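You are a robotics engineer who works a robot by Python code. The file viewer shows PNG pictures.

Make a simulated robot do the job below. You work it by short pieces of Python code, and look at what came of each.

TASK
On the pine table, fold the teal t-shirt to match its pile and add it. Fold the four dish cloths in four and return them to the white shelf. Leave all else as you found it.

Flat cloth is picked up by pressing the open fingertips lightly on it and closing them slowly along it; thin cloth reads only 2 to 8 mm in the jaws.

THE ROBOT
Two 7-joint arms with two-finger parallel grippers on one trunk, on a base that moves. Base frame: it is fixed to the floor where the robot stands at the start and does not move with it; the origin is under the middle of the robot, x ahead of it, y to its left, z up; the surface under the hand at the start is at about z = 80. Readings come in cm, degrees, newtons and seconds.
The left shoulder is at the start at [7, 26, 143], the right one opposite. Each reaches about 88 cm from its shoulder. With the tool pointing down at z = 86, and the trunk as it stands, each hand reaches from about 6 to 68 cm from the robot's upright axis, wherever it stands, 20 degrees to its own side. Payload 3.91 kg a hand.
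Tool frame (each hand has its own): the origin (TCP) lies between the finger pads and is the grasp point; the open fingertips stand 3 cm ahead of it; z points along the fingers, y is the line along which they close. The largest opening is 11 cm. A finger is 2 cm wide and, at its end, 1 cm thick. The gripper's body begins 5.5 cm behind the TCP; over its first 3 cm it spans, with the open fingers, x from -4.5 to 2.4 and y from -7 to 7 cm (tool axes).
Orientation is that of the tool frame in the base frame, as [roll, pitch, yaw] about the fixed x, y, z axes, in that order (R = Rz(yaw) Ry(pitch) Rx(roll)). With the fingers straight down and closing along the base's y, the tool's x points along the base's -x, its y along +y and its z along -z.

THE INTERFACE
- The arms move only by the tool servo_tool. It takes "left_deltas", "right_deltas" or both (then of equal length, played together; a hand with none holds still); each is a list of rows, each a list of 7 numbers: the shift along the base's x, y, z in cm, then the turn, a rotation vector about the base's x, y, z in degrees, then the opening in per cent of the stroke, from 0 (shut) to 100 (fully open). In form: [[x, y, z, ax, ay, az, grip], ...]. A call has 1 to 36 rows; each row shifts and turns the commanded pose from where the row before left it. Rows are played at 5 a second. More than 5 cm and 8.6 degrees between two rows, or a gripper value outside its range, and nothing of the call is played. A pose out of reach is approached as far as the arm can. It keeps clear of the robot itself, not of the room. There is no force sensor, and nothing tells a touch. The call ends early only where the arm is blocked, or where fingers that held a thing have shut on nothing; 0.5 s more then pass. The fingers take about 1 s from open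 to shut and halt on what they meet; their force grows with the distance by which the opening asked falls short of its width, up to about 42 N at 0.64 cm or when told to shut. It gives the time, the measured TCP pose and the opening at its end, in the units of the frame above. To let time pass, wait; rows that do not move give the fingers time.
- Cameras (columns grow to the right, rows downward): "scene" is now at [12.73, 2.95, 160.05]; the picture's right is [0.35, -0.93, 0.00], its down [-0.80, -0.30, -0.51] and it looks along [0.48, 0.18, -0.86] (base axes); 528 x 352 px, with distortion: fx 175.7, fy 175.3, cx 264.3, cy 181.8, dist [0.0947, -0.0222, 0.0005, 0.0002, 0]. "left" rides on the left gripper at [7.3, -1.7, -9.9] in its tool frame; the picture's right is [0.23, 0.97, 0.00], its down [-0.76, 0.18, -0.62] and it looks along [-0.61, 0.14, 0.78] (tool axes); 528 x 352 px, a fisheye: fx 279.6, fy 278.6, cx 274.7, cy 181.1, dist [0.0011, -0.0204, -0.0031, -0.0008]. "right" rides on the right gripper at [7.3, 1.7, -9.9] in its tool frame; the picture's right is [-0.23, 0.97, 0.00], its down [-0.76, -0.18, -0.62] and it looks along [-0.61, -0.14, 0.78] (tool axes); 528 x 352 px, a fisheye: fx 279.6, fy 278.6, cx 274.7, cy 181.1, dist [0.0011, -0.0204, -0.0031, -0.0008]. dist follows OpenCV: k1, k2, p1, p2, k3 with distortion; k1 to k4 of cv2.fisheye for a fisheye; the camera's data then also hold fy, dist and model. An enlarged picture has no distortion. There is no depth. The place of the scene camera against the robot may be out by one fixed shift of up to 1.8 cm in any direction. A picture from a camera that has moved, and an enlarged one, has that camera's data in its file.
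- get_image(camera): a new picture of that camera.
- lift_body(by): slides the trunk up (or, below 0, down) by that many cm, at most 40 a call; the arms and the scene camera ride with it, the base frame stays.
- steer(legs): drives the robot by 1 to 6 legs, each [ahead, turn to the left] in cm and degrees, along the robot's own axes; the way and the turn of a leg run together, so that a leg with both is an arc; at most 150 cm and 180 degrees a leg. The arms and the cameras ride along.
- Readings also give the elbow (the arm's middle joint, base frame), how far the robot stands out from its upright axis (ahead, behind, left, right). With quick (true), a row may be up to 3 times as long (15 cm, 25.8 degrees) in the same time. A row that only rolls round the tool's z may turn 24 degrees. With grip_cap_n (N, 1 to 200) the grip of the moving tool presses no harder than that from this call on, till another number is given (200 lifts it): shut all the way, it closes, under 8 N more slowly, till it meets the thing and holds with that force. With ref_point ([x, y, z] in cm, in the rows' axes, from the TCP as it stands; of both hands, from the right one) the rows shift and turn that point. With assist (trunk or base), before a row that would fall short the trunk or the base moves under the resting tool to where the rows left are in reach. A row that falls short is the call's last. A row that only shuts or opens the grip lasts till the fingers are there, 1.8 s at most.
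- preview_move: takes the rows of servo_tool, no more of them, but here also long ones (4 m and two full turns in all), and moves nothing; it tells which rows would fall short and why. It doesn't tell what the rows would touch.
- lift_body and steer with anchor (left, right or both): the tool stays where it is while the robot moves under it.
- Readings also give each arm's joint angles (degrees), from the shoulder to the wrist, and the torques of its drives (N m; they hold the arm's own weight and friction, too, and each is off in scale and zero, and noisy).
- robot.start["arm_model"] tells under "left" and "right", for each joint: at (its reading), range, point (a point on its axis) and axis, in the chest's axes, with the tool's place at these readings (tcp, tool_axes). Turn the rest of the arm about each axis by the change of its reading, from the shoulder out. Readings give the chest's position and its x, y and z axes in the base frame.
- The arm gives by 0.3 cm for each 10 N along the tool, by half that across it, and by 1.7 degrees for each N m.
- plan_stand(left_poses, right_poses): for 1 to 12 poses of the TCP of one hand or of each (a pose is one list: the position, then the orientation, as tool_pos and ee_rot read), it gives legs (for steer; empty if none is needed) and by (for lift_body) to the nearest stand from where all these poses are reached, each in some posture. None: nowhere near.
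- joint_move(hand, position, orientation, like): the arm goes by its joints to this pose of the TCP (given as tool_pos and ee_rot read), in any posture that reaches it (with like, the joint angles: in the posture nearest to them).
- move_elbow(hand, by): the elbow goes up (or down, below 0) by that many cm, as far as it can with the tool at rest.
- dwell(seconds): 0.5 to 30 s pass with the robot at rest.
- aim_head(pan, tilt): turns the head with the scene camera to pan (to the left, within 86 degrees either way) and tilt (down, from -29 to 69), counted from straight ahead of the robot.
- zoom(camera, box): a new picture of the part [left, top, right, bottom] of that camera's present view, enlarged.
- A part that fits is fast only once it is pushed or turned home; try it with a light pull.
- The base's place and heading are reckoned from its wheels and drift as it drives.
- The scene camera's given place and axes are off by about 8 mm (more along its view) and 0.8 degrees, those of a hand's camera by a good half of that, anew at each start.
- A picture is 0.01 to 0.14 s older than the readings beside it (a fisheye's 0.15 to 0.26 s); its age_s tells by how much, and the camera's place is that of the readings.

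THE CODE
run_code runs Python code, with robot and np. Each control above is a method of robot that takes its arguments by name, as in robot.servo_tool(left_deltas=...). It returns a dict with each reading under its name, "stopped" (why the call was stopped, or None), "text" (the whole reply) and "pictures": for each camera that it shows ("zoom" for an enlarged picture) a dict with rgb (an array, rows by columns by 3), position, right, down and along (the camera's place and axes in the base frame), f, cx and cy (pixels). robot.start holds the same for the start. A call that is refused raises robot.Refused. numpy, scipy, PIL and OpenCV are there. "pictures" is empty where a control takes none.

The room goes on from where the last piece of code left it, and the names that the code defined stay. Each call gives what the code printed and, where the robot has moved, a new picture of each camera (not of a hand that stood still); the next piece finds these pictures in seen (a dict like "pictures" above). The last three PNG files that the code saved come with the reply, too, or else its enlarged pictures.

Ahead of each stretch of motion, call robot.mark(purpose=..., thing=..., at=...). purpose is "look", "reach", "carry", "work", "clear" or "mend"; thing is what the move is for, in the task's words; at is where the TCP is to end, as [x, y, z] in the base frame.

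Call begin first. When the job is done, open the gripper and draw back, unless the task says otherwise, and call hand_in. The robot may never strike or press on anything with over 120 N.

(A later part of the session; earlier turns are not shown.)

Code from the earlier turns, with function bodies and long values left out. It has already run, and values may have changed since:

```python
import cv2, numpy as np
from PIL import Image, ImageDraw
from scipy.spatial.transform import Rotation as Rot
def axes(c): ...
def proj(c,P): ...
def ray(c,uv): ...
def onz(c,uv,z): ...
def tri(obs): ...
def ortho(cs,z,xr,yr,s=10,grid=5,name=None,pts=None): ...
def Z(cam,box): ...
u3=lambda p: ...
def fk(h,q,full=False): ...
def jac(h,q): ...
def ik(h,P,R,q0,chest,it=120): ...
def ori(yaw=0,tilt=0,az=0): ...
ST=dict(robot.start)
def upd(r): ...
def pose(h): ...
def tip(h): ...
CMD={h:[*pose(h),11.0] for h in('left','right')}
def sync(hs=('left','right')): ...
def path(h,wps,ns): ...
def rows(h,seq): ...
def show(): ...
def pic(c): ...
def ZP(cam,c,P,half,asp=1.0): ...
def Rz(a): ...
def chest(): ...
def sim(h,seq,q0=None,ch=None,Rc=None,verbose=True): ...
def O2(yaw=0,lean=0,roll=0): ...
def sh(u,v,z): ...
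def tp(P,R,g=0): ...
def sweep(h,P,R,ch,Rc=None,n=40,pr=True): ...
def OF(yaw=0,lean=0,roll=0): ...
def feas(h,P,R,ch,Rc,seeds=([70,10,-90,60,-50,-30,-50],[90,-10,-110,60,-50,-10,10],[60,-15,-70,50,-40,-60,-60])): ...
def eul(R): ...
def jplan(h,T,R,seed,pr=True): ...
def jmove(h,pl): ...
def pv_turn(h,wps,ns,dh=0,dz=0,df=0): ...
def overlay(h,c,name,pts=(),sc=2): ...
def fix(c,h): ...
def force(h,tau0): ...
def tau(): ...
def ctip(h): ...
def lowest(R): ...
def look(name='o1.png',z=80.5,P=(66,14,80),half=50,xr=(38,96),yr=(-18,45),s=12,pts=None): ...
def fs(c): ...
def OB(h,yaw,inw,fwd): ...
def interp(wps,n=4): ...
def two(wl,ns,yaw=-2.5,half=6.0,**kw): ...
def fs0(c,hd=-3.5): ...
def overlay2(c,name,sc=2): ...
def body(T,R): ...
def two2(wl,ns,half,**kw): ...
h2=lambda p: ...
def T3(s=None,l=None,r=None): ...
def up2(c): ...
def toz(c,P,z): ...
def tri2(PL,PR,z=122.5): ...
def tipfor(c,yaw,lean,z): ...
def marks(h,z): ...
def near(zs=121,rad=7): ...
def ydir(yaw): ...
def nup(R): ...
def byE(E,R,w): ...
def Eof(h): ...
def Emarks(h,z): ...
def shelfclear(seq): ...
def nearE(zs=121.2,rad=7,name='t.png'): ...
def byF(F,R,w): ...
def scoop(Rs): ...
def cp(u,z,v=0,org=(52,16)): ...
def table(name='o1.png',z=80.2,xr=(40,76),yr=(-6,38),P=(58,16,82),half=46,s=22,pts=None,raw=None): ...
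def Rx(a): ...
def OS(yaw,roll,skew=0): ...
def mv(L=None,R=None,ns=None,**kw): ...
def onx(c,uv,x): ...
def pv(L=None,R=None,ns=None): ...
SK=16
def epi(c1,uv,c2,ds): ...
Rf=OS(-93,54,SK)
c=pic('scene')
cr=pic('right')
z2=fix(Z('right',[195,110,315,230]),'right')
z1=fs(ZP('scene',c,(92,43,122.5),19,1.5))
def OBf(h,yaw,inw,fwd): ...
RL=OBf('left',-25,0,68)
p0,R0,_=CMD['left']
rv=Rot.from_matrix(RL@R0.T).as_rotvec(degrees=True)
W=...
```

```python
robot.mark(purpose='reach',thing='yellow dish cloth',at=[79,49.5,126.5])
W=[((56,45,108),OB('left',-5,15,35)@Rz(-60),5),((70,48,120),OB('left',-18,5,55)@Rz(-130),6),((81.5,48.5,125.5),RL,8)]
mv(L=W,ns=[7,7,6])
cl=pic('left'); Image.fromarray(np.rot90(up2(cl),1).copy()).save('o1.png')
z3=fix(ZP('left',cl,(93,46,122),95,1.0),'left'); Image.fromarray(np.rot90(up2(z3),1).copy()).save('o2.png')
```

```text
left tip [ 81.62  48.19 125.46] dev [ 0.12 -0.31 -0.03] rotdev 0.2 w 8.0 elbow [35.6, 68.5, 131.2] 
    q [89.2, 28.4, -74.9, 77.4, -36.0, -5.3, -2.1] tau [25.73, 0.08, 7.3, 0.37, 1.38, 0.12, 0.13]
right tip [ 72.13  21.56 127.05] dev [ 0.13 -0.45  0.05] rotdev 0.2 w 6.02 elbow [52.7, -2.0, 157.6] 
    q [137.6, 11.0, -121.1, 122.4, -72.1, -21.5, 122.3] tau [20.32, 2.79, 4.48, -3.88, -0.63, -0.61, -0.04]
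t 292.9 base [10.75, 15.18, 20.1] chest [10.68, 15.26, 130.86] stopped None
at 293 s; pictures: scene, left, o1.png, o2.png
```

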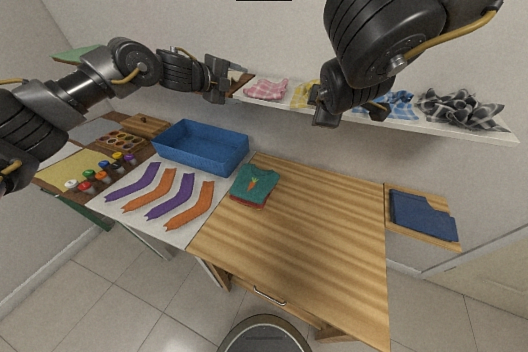

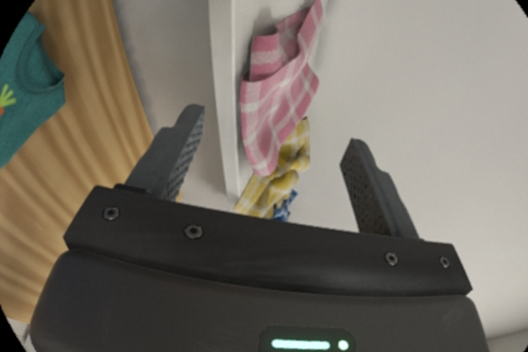

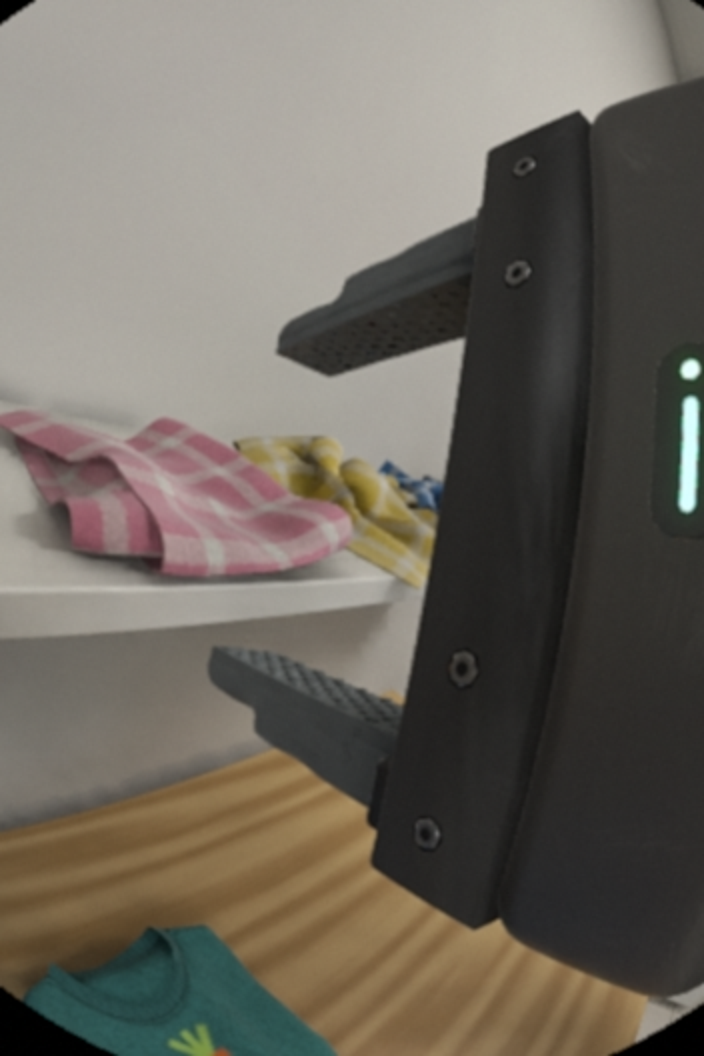

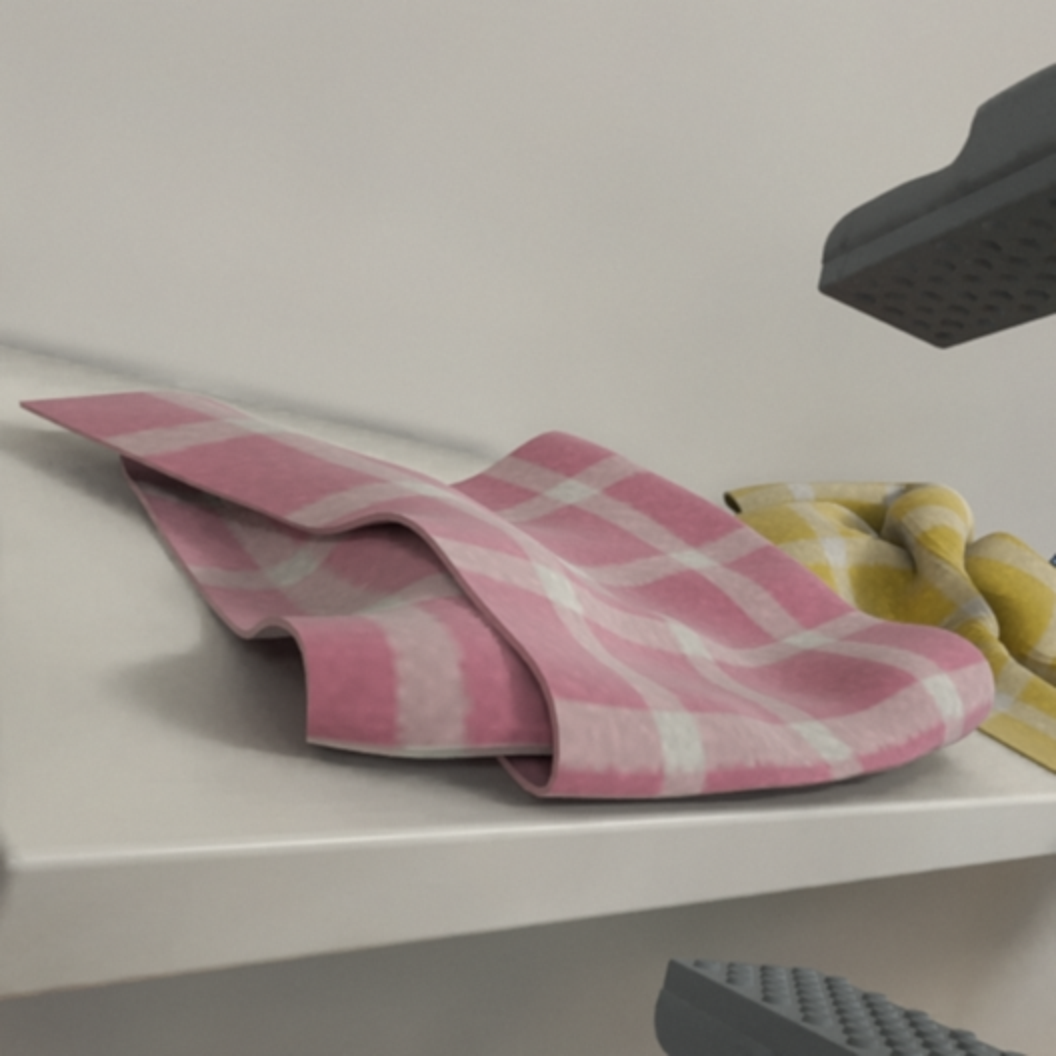

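```python
robot.mark(purpose='mend',thing='pink dish cloth',at=list(map(float,pose('left')[0])))
upd(robot.steer(legs=[[0,-12]],anchor='left')); sync(); show()
cl=fix(pic('left'),'left')
ortho([cl],121.0,(78,104),(30,58),s=30,grid=2,name='o1.png')
c=pic('scene'); zz=fs(ZP('scene',c,(92,34,121),45,1.5)); ortho([fs(c),zz],121.0,(78,110),(10,58),s=20,grid=2,name='o2.png'); Image.fromarray(up2(zz)).save('o3.png')
```

```text
left tip [ 81.48  48.5  125.49] dev [0. 0. 0.] rotdev 0.0 w 8.0 elbow [37.2, 71.9, 130.4] 
    q [87.2, 48.2, -72.3, 92.7, -37.7, -10.8, 3.0] tau [21.7, 0.9, 7.05, -0.01, 1.32, 0.25, 0.12]
right tip [ 72.09   8.89 127.04] dev [0. 0. 0.] rotdev 0.0 w 6.02 elbow [48.4, -10.3, 157.4] 
    q [137.3, 11.1, -120.6, 122.3, -72.8, -21.4, 122.3] tau [19.58, 2.71, 5.17, -3.51, -0.54, -0.67, 0.01]
t 295.5 base [10.64, 15.31, 8.3] chest [10.66, 15.31, 130.82] stopped None
at 296 s; pictures: scene, right, left, o1.png, o2.png, o3.png
```

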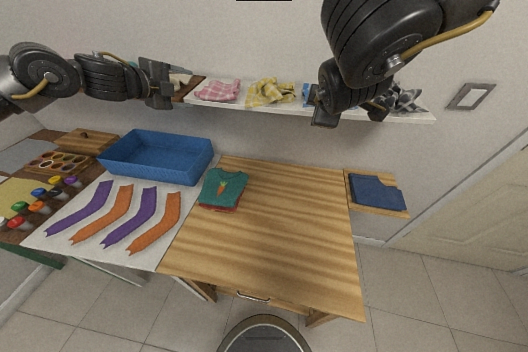

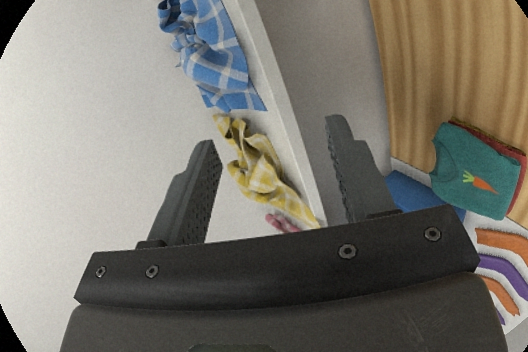

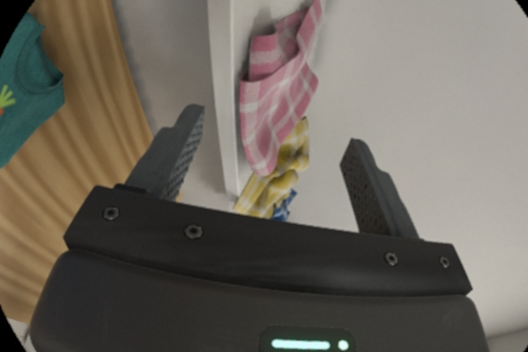

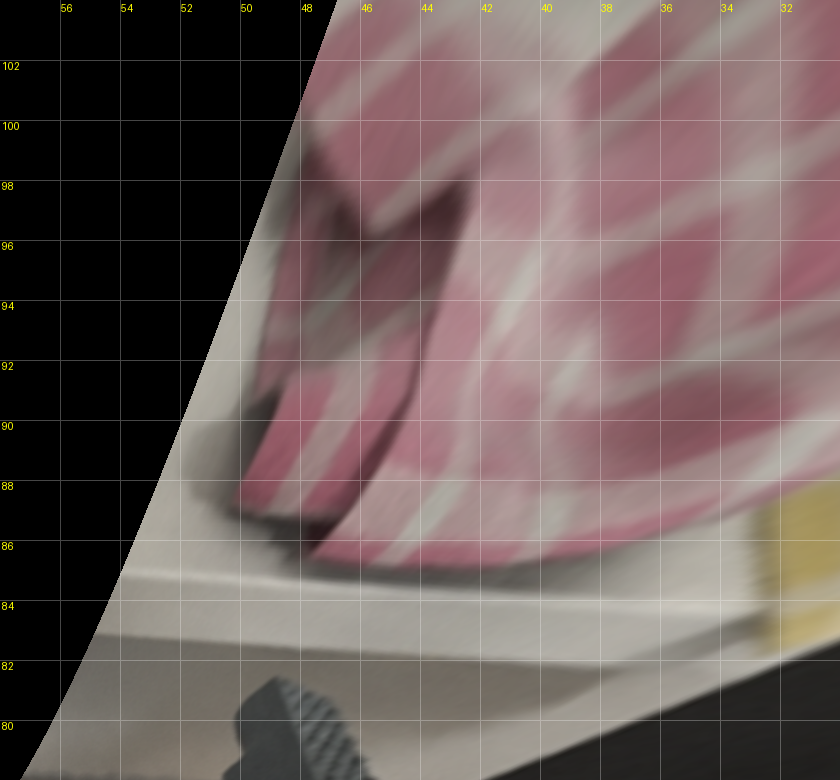

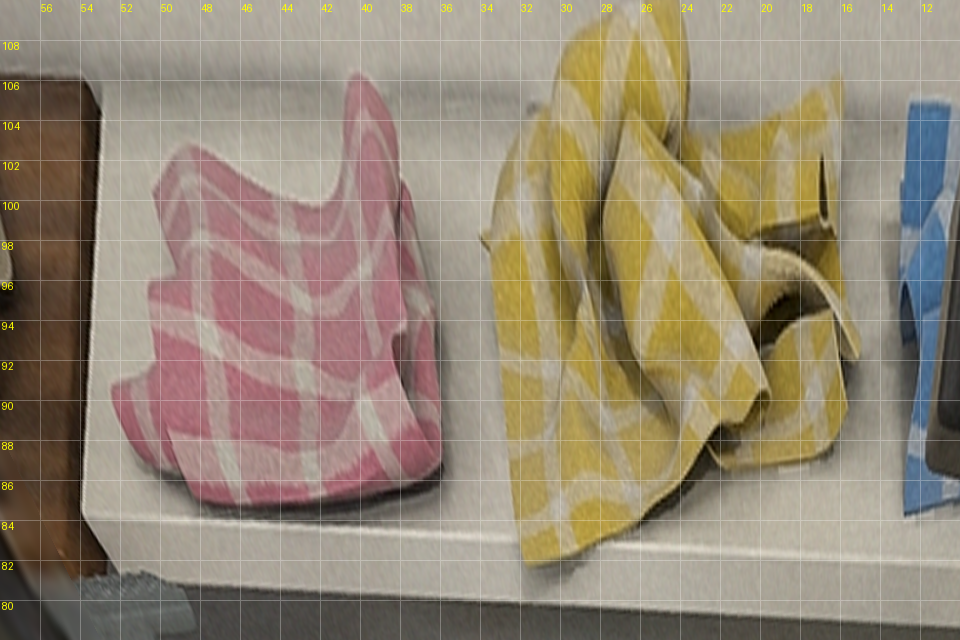

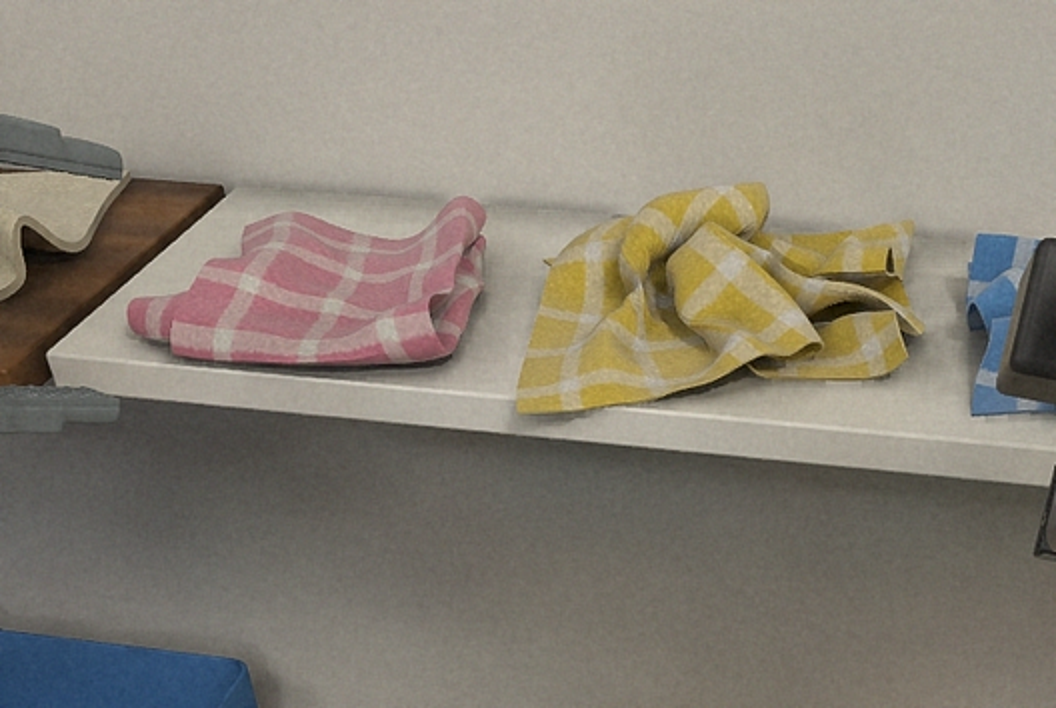

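```python
robot.mark(purpose='mend',thing='pink dish cloth',at=[82,45,123])
RL=OBf('left',0,0,55)
W=[byE([85.5,45.8,127.5],OBf('left',-8,0,60),8.6),byE([87.7,45,123.6],RL,9),byE([87.7,45,121.35],RL,9),byE([84.4,45,121.35],RL,5.0)]
print(shelfclear(path('left',W,[3,3,3,6])))
mv(L=W,ns=[3,3,3,6]); print(Eof('left'))
cl=fix(pic('left'),'left'); z3=fix(Z('left',[170,20,400,250]),'left'); Image.fromarray(np.rot90(up2(z3),1).copy()).save('o2.png')
c=pic('scene'); zz=fs(ZP('scene',c,(88,43,121),25,1.5)); Image.fromarray(up2(zz)).save('o3.png')
```

```text
[ 4.   3.6  3.3  2.8  2.4  2.6  1.6  0.7  0.3  0.1 -0.1 -0.3 -0.3 -0.1  0.4]
left tip [ 82.96  45.   119.33] dev [-0.02  0.    0.01] rotdev 0.5 w 5.01 elbow [44.6, 64.2, 131.8] 
    q [90.4, 32.1, -76.0, 90.3, -61.4, -38.7, 34.5] tau [24.37, 0.02, 6.79, -0.66, 0.7, -0.21, 0.13]
right tip [ 72.09   8.88 127.03] dev [ 0.   -0.01 -0.01] rotdev 0.0 w 6.02 elbow [48.4, -10.3, 157.4] 
    q [137.3, 11.2, -120.6, 122.3, -72.8, -21.4, 122.3] tau [20.74, 2.28, 4.7, -3.81, -0.69, -0.53, 0.03]
t 299.7 base [10.64, 15.31, 8.3] chest [10.67, 15.28, 130.8] stopped None
[ 84.38  45.01 121.39]
at 300 s; pictures: scene, left, o2.png, o3.png
```

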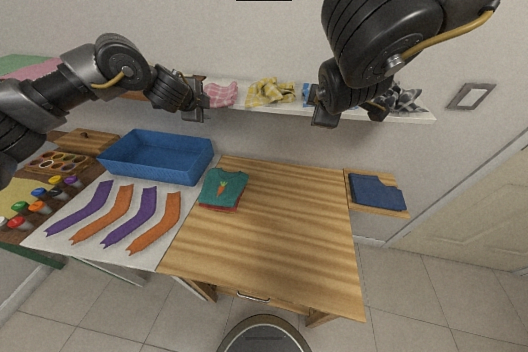

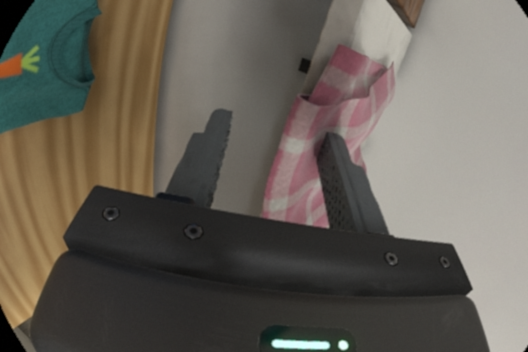

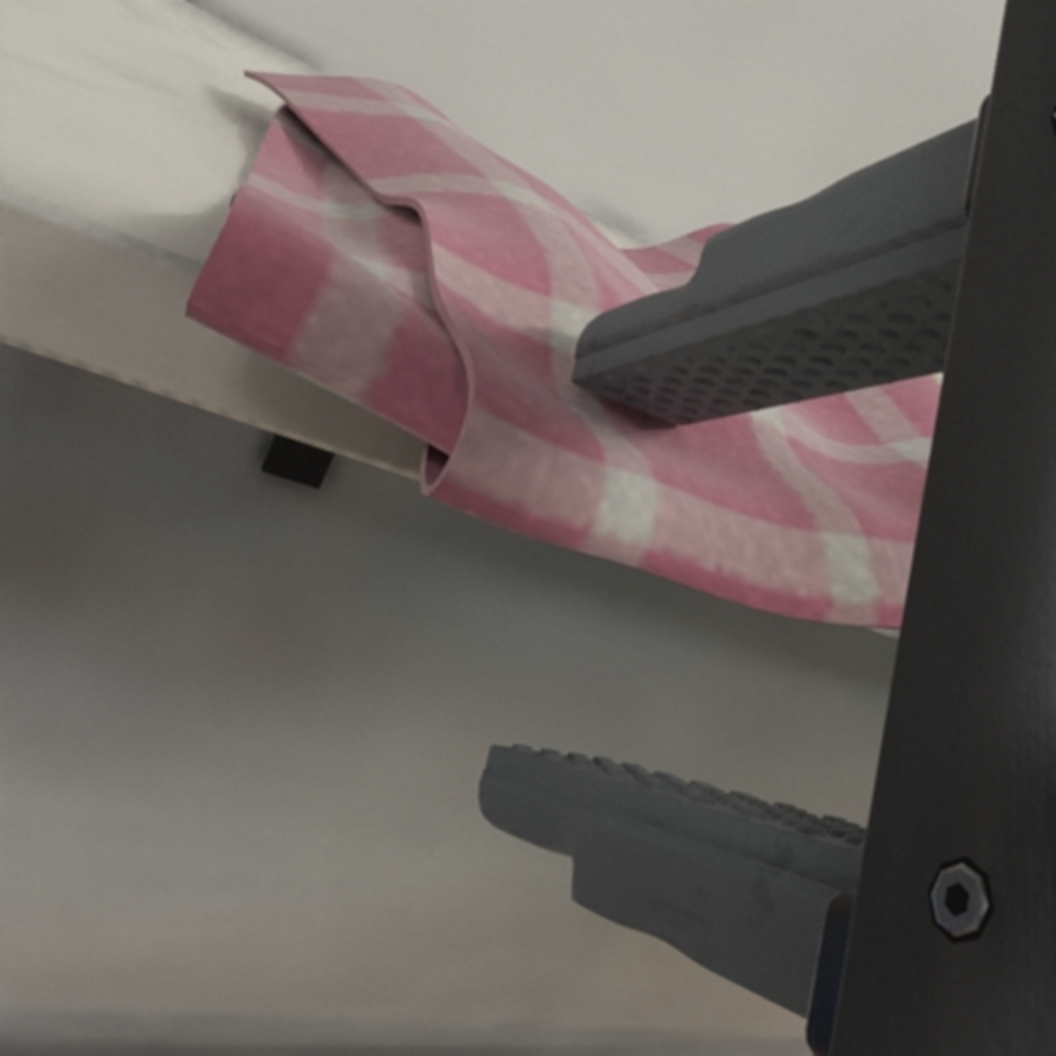

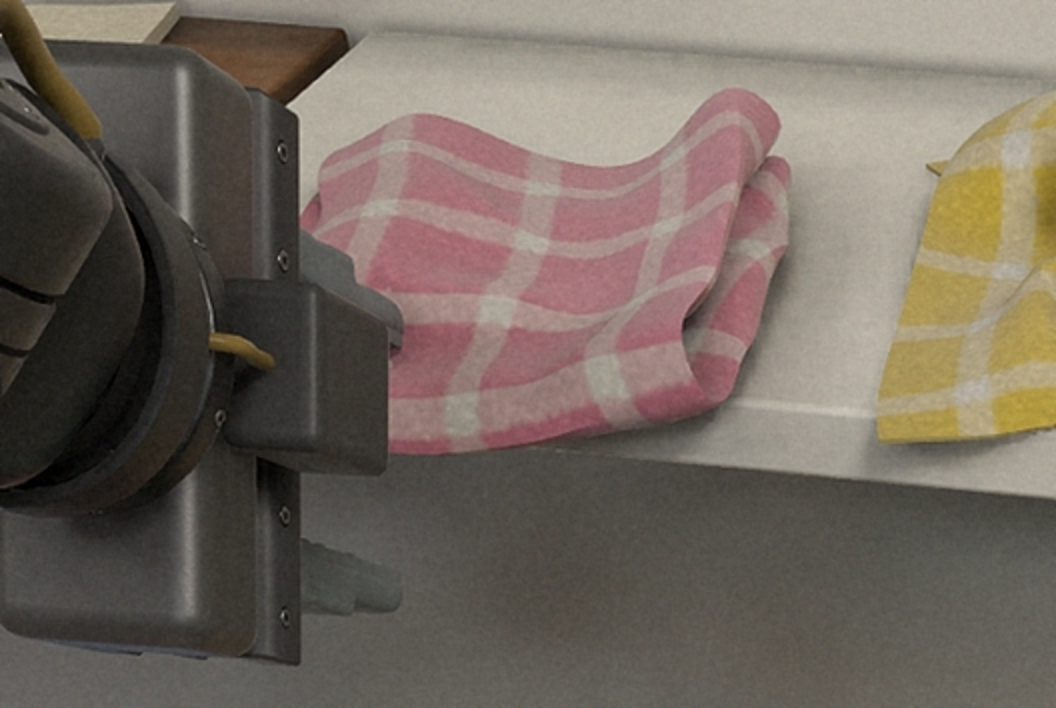

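```python
robot.mark(purpose='mend',thing='pink dish cloth',at=[74,45,134])
mv(L=[byE([84.3,45,121.45],RL,2.0),byE([84.3,45,121.55],RL,0),(None,None,0)],ns=[3,3,2],quiet=True); print(ST['left_width']); assert ST['left_width']>0.3
mv(L=[((81.5,45,124.5),OBf('left',-1,0,52),0),((77.5,45,130),OBf('left',-3,0,42),0),((76.5,45,133),OBf('left',-3,0,36),0)],ns=[3,4,3])
cl=pic('left'); Image.fromarray(np.rot90(up2(cl),1).copy()).save('o2.png')
c=pic('scene'); zz=fs(ZP('scene',c,(77,43,126),36,1.5)); Image.fromarray(up2(zz)).save('o3.png')
```

```text
0.3
Traceback (most recent call last):
  File "code134", line 2, in <module>
    mv(L=[byE([84.3,45,121.45],RL,2.0),byE([84.3,45,121.55],RL,0),(None,None,0)],ns=[3,3,2],quiet=True); print(ST['left_width']); assert ST['left_width']>0.3
                                                                                                                                         ^^^^^^^^^^^^^^^^^^^^
AssertionError
at 302 s; pictures: scene, left
```

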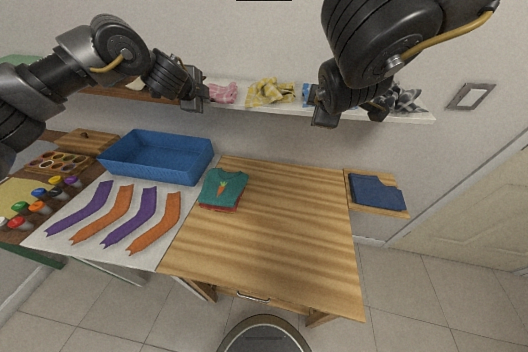

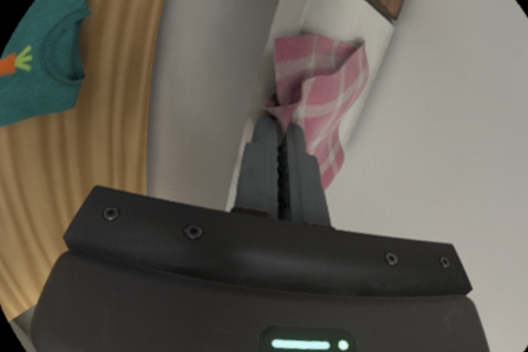

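```python
show()
z3=fix(Z('left',[220,20,390,190]),'left'); Image.fromarray(np.rot90(up2(z3),1).copy()).save('o2.png')
c=pic('scene'); zz=fs(ZP('scene',c,(88,43,121),20,1.5)); Image.fromarray(up2(zz)).save('o3.png')
```

```text
left tip [ 84.21  44.93 121.65] dev [-0.09 -0.07  0.1 ] rotdev 0.1 w 0.3 elbow [45.2, 63.2, 133.7] 
    q [93.5, 30.3, -76.7, 86.0, -62.2, -35.8, 33.7] tau [24.1, -0.01, 5.94, -0.39, 0.69, -0.14, -0.01]
right tip [ 72.07   8.84 127.04] dev [-0.02 -0.06  0.  ] rotdev 0.1 w 6.02 elbow [48.4, -10.3, 157.4] 
    q [137.2, 11.2, -120.6, 122.3, -72.8, -21.4, 122.3] tau [19.86, 1.87, 4.84, -3.38, -0.62, -0.56, -0.02]
t 302.0 base [10.64, 15.31, 8.3] chest [10.65, 15.25, 130.85] stopped None
at 302 s; pictures: o2.png, o3.png
```

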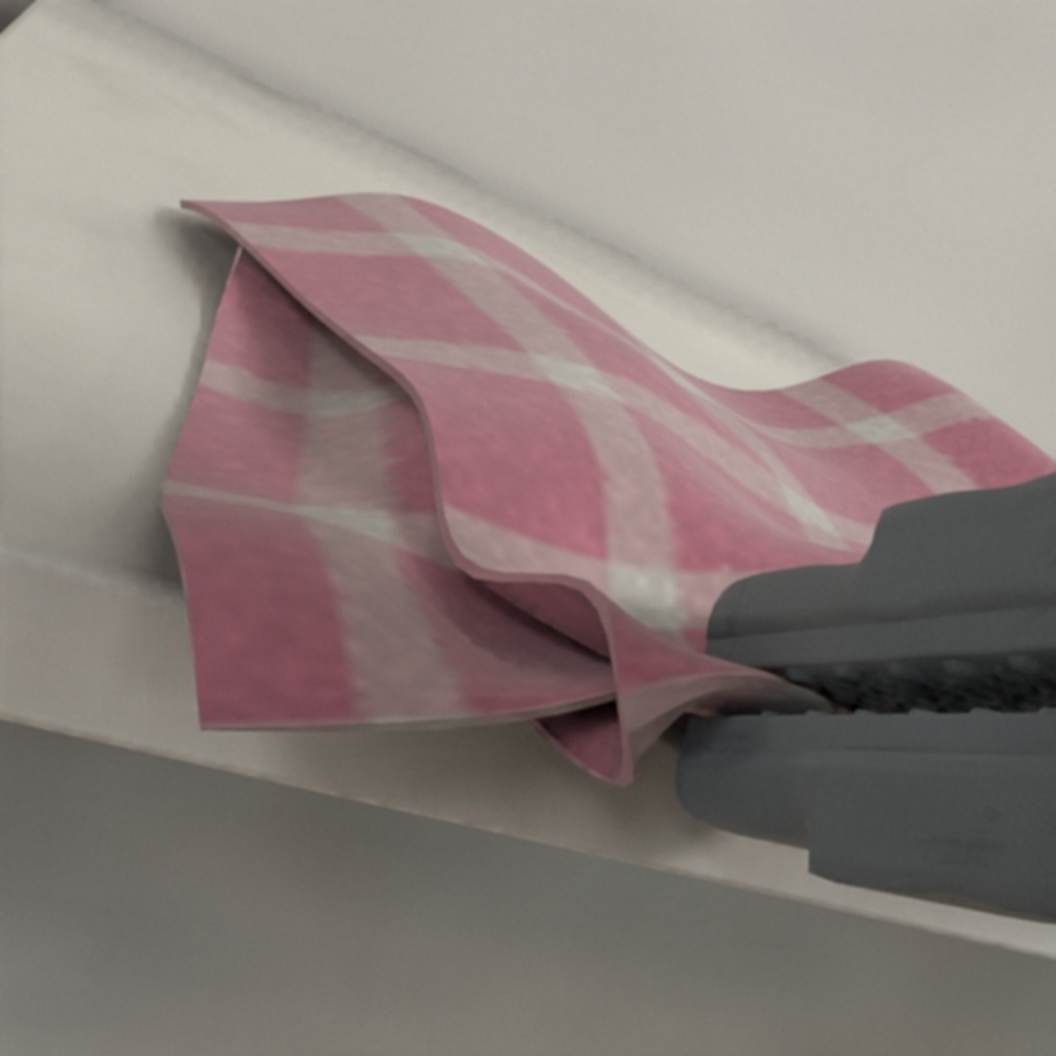

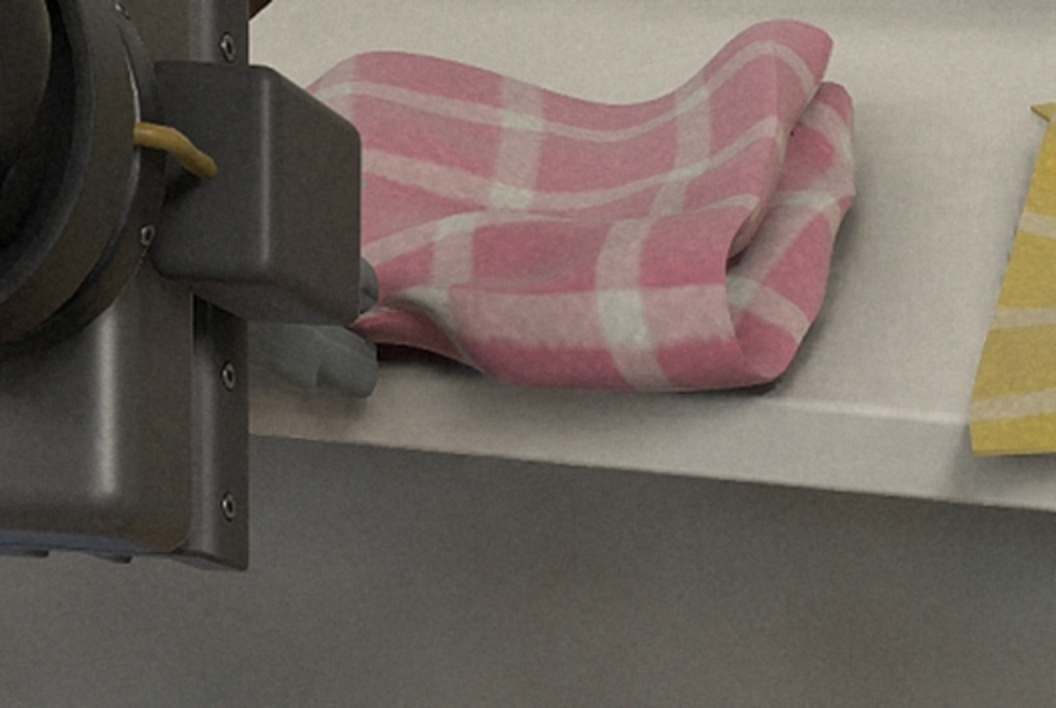

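```python
robot.mark(purpose='mend',thing='pink dish cloth',at=[79,45,122])
RH=OBf('left',-3,0,84)
mv(L=[((82.0,45,121.6),RH,0)],ns=[5])
z3=fix(Z('left',[220,20,390,190]),'left'); Image.fromarray(np.rot90(up2(z3),1).copy()).save('o2.png')
c=pic('scene'); zz=fs(ZP('scene',c,(86,43,121),20,1.5)); Image.fromarray(up2(zz)).save('o3.png')
```

```text
left tip [ 81.89  45.06 121.66] dev [-0.11  0.06  0.07] rotdev 0.2 w 0.3 elbow [39.5, 69.5, 125.91] 
    q [80.3, 43.0, -89.1, 105.5, 4.4, -51.1, -6.0] tau [22.7, 1.06, 7.56, 0.57, 1.05, 0.42, 0.08]
right tip [ 72.1    8.85 127.03] dev [ 0.01 -0.04 -0.01] rotdev 0.0 w 6.02 elbow [48.4, -10.3, 157.4] 
    q [137.2, 11.2, -120.6, 122.3, -72.8, -21.4, 122.3] tau [20.27, 2.06, 5.32, -3.54, -0.59, -0.52, -0.05]
t 304.3 base [10.64, 15.31, 8.3] chest [10.67, 15.26, 130.85] stopped None
at 304 s; pictures: scene, left, o2.png, o3.png
```

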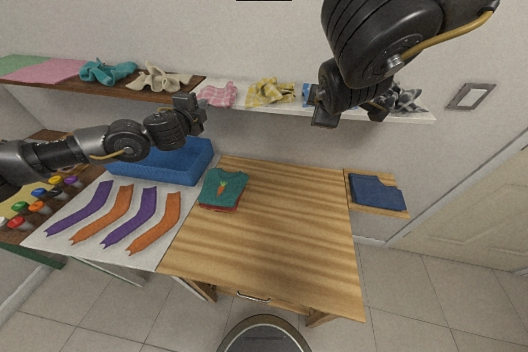

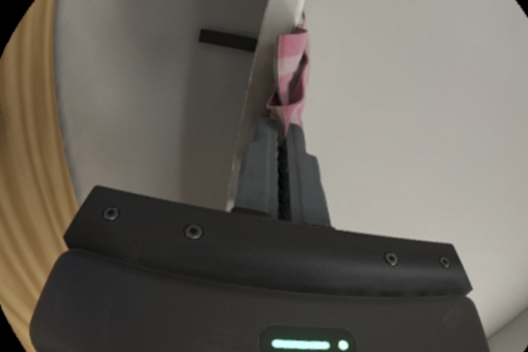

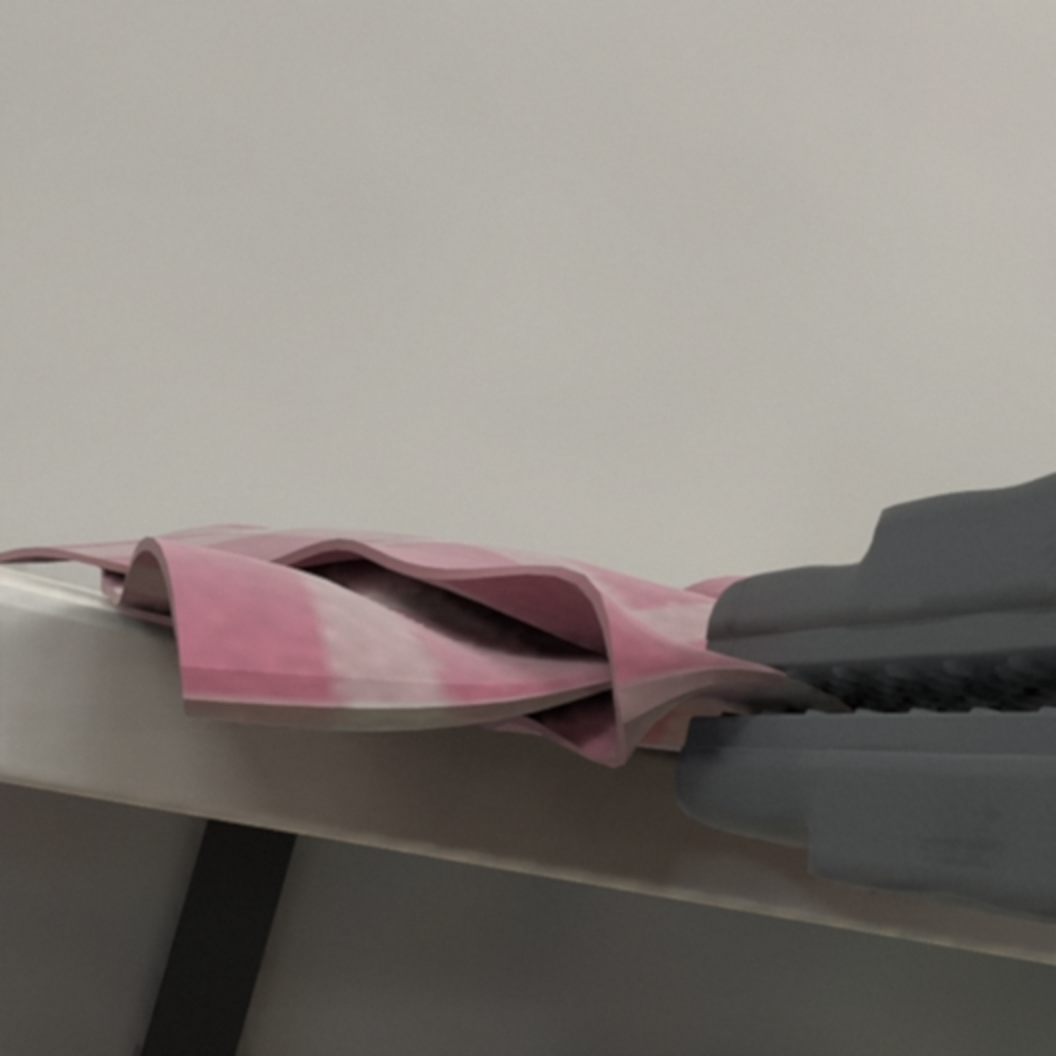

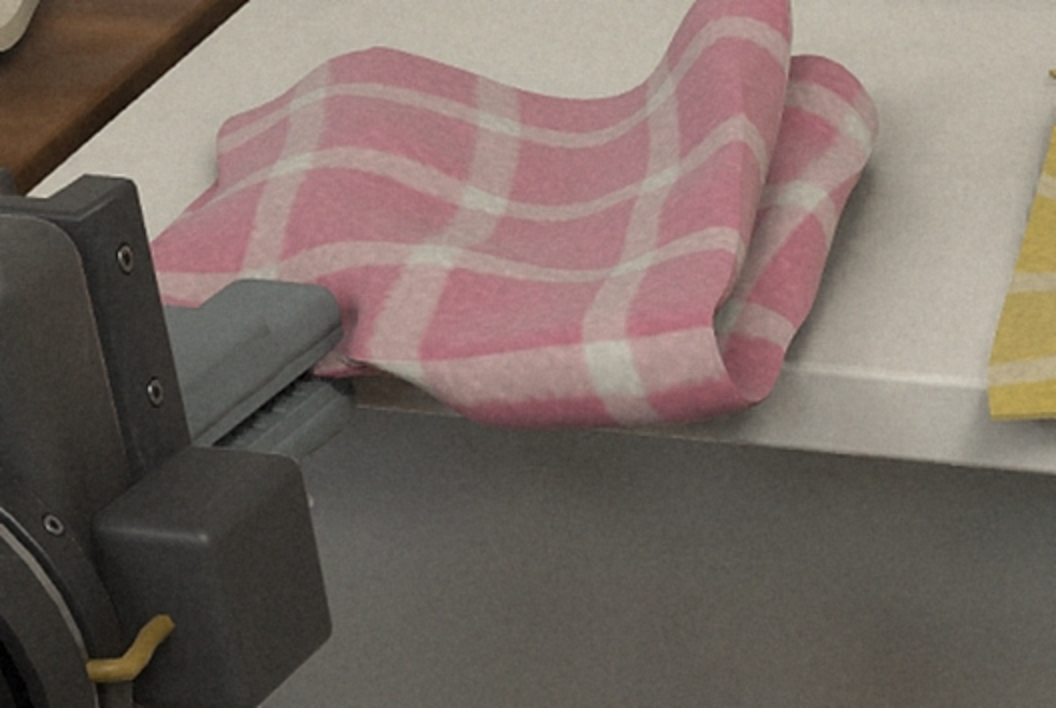

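```python
robot.mark(purpose='mend',thing='pink dish cloth',at=[74,45,134])
mv(L=[((79.5,45,124.5),OBf('left',-3,0,68),0),((76.5,45,129.5),OBf('left',-3,0,50),0),((76,45,132),OBf('left',-3,0,40),0)],ns=[3,4,3])
cl=pic('left'); Image.fromarray(np.rot90(up2(cl),1).copy()).save('o2.png')
c=pic('scene'); zz=fs(ZP('scene',c,(77,43,126),36,1.5)); Image.fromarray(up2(zz)).save('o3.png')
```

```text
left tip [ 75.92  45.12 132.07] dev [-0.07  0.12  0.07] rotdev 0.3 w 0.3 elbow [41.4, 61.9, 147.7] 
    q [119.2, 29.2, -89.9, 85.7, -78.5, -4.4, 46.5] tau [21.72, -1.29, 5.98, -2.47, 0.62, -0.46, 0.11]
right tip [ 72.11   8.88 127.03] dev [ 0.02 -0.01 -0.01] rotdev 0.0 w 6.02 elbow [48.4, -10.3, 157.4] 
    q [137.3, 11.2, -120.6, 122.3, -72.8, -21.4, 122.3] tau [20.36, 1.49, 4.78, -3.71, -0.6, -0.56, 0.01]
t 307.0 base [10.64, 15.31, 8.3] chest [10.68, 15.29, 130.8] stopped None
at 308 s; pictures: scene, left, o2.png, o3.png
```

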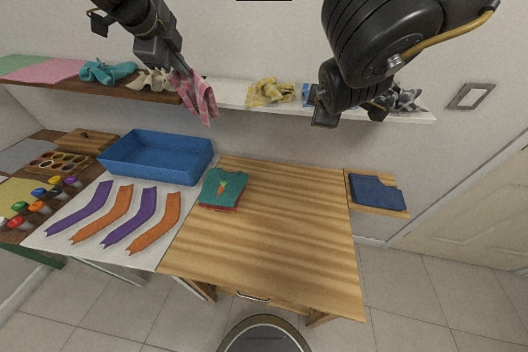

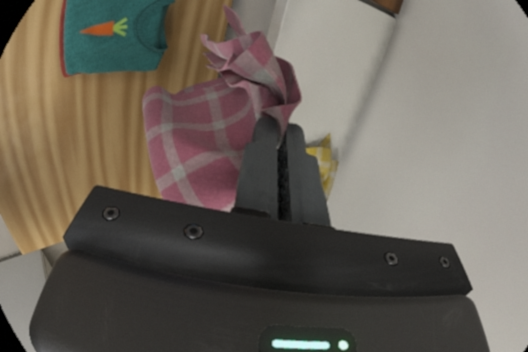

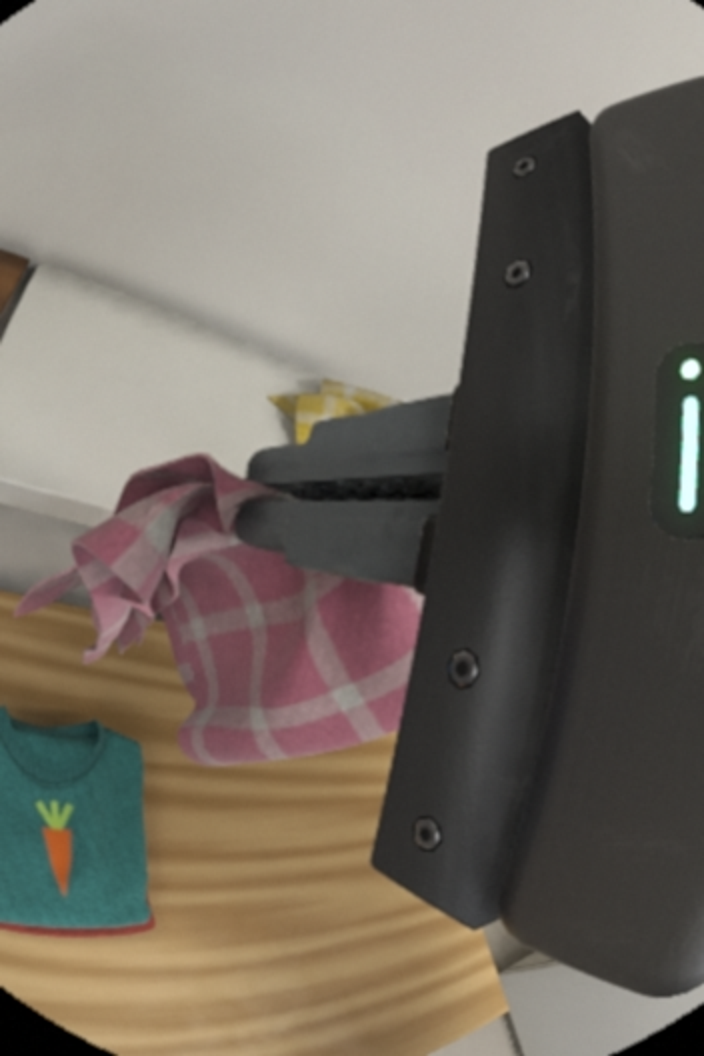

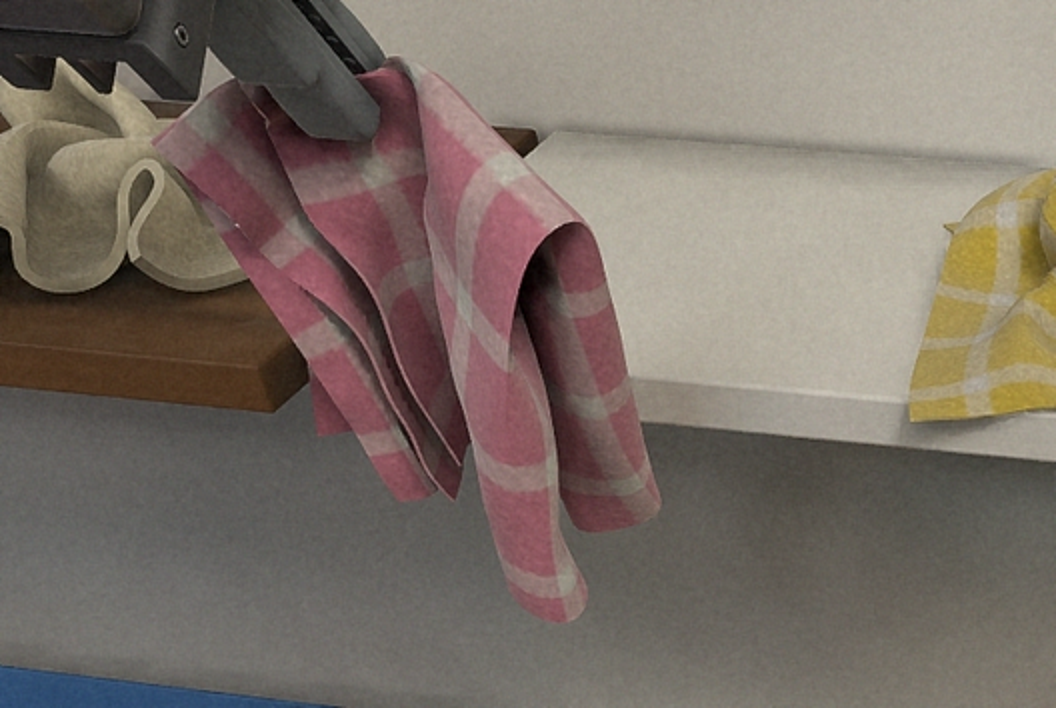

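```python
robot.mark(purpose='mend',thing='pink dish cloth',at=[87,45.5,127])
W=[((79,45.3,127.5),OBf('left',-3,0,38),0),((84,45.5,125.2),OBf('left',-3,0,38),0),((89,45.5,124.8),OBf('left',-3,0,40),0)]
print(pv(L=W+[((95.5,45.3,124.6),OBf('left',-3,0,44),0)],ns=[3,4,4,4]))
mv(L=W,ns=[3,4,4])
cl=pic('left'); Image.fromarray(np.rot90(up2(cl),1).copy()).save('o2.png')
c=pic('scene'); zz=fs(ZP('scene',c,(85,43,122),26,1.5)); Image.fromarray(up2(zz)).save('o3.png')
```

```text
rows 15 max step 2.0 cm 1.0 deg every row is in reach
left tip [ 88.95  45.56 124.88] dev [-0.04  0.07  0.08] rotdev 0.4 w 0.3 elbow [47.7, 53.3, 143.7] 
    q [111.4, 14.0, -104.9, 49.1, -59.9, 4.8, 28.3] tau [27.5, 0.51, 4.29, -2.4, 0.78, -0.27, 0.16]
right tip [ 72.1    8.85 127.03] dev [ 0.01 -0.04 -0.01] rotdev 0.0 w 6.02 elbow [48.4, -10.3, 157.4] 
    q [137.3, 11.2, -120.6, 122.3, -72.8, -21.4, 122.3] tau [20.01, 2.15, 4.64, -3.65, -0.63, -0.63, -0.03]
t 311.6 base [10.64, 15.31, 8.3] chest [10.67, 15.26, 130.81] stopped None
at 312 s; pictures: scene, left, o2.png, o3.png
```

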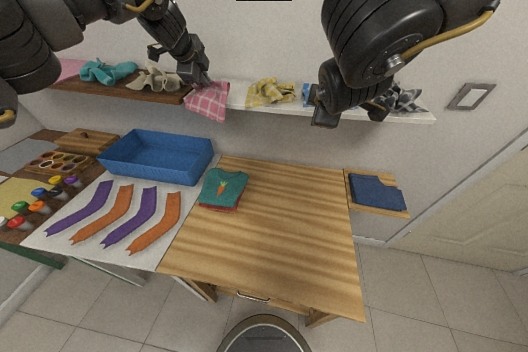

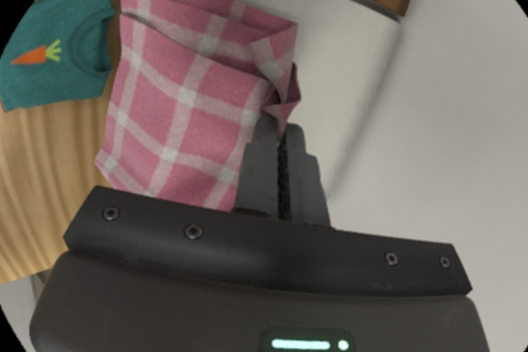

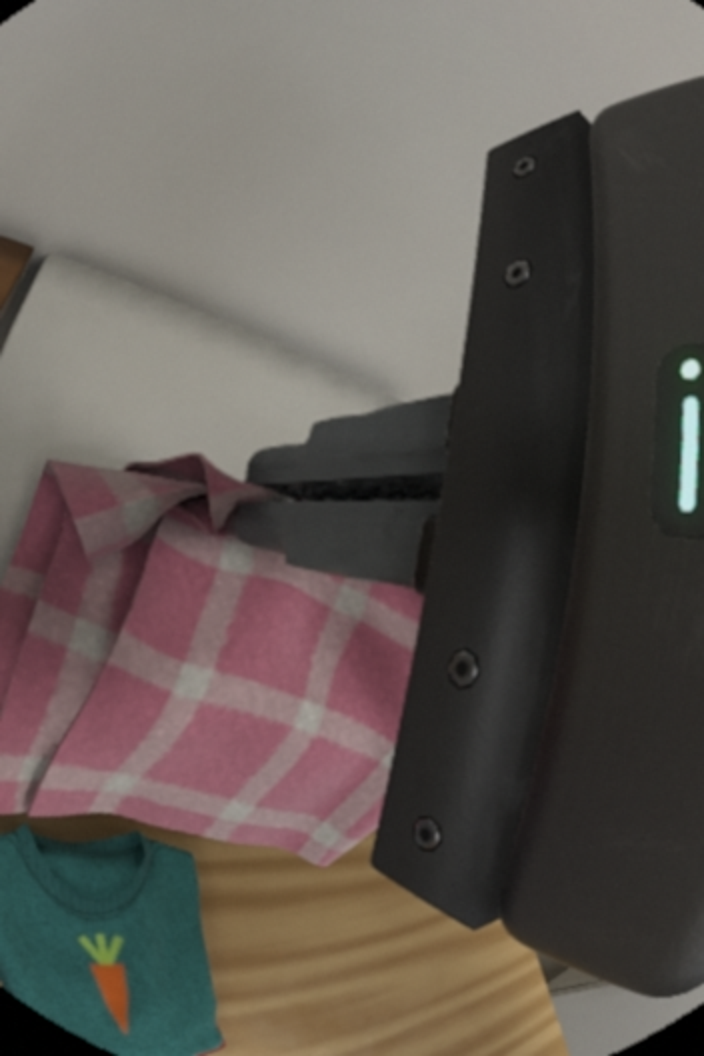

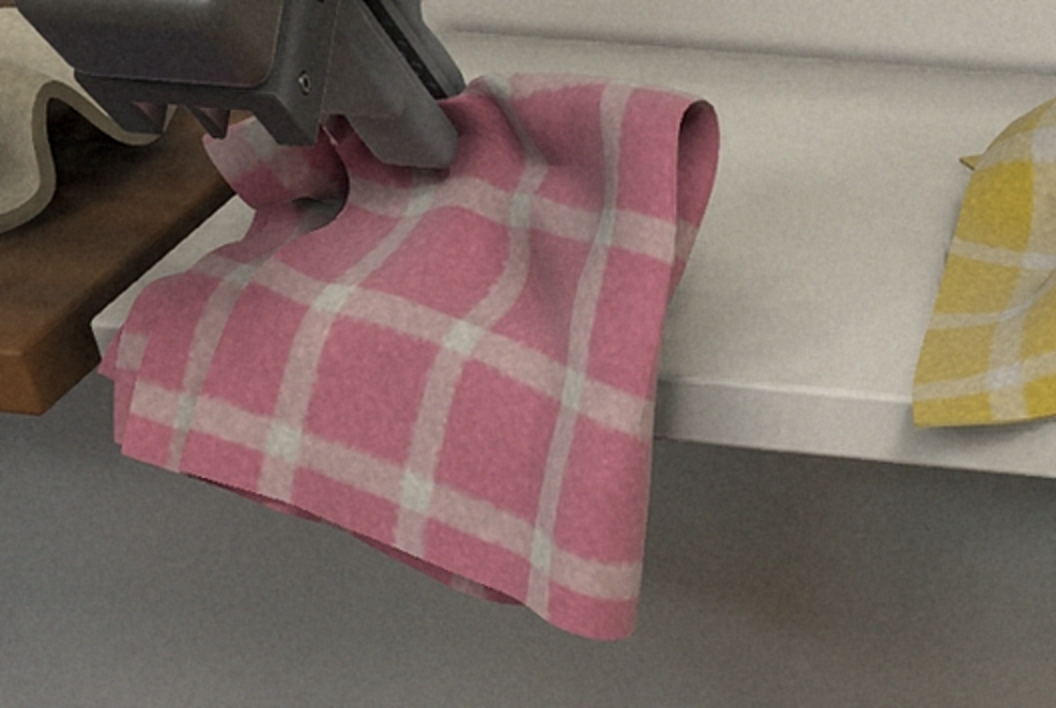

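```python
robot.mark(purpose='mend',thing='pink dish cloth',at=[94,44,126.5])
W=[((93,44.6,124.6),OBf('left',-3,0,42),0),((96.2,44.0,124.3),OBf('left',-3,0,45),0)]
mv(L=W,ns=[3,3])
cl=pic('left'); Image.fromarray(np.rot90(up2(cl),1).copy()).save('o2.png')
c=pic('scene'); zz=fs(ZP('scene',c,(90,43,122),24,1.5)); Image.fromarray(up2(zz)).save('o3.png')
ortho([fix(cl,'left')],121.6,(78,104),(30,58),s=30,grid=2,name='o1.png')
```

```text
left tip [ 96.11  43.99 124.37] dev [-0.09 -0.02  0.07] rotdev 0.3 w 0.3 elbow [51.0, 42.1, 138.5] 
    q [105.2, -4.6, -134.3, 13.8, -40.7, 32.3, 36.0] tau [28.85, 1.3, 0.9, -5.81, 0.74, -0.44, 0.01]
right tip [ 72.12   8.83 127.02] dev [ 0.03 -0.06 -0.02] rotdev 0.0 w 6.02 elbow [48.4, -10.3, 157.4] 
    q [137.3, 11.2, -120.6, 122.3, -72.8, -21.4, 122.3] tau [20.21, 2.37, 4.93, -3.05, -0.62, -0.58, 0.03]
t 313.3 base [10.64, 15.31, 8.3] chest [10.69, 15.24, 130.79] stopped None
at 313 s; pictures: scene, left, o2.png, o3.png, o1.png
```

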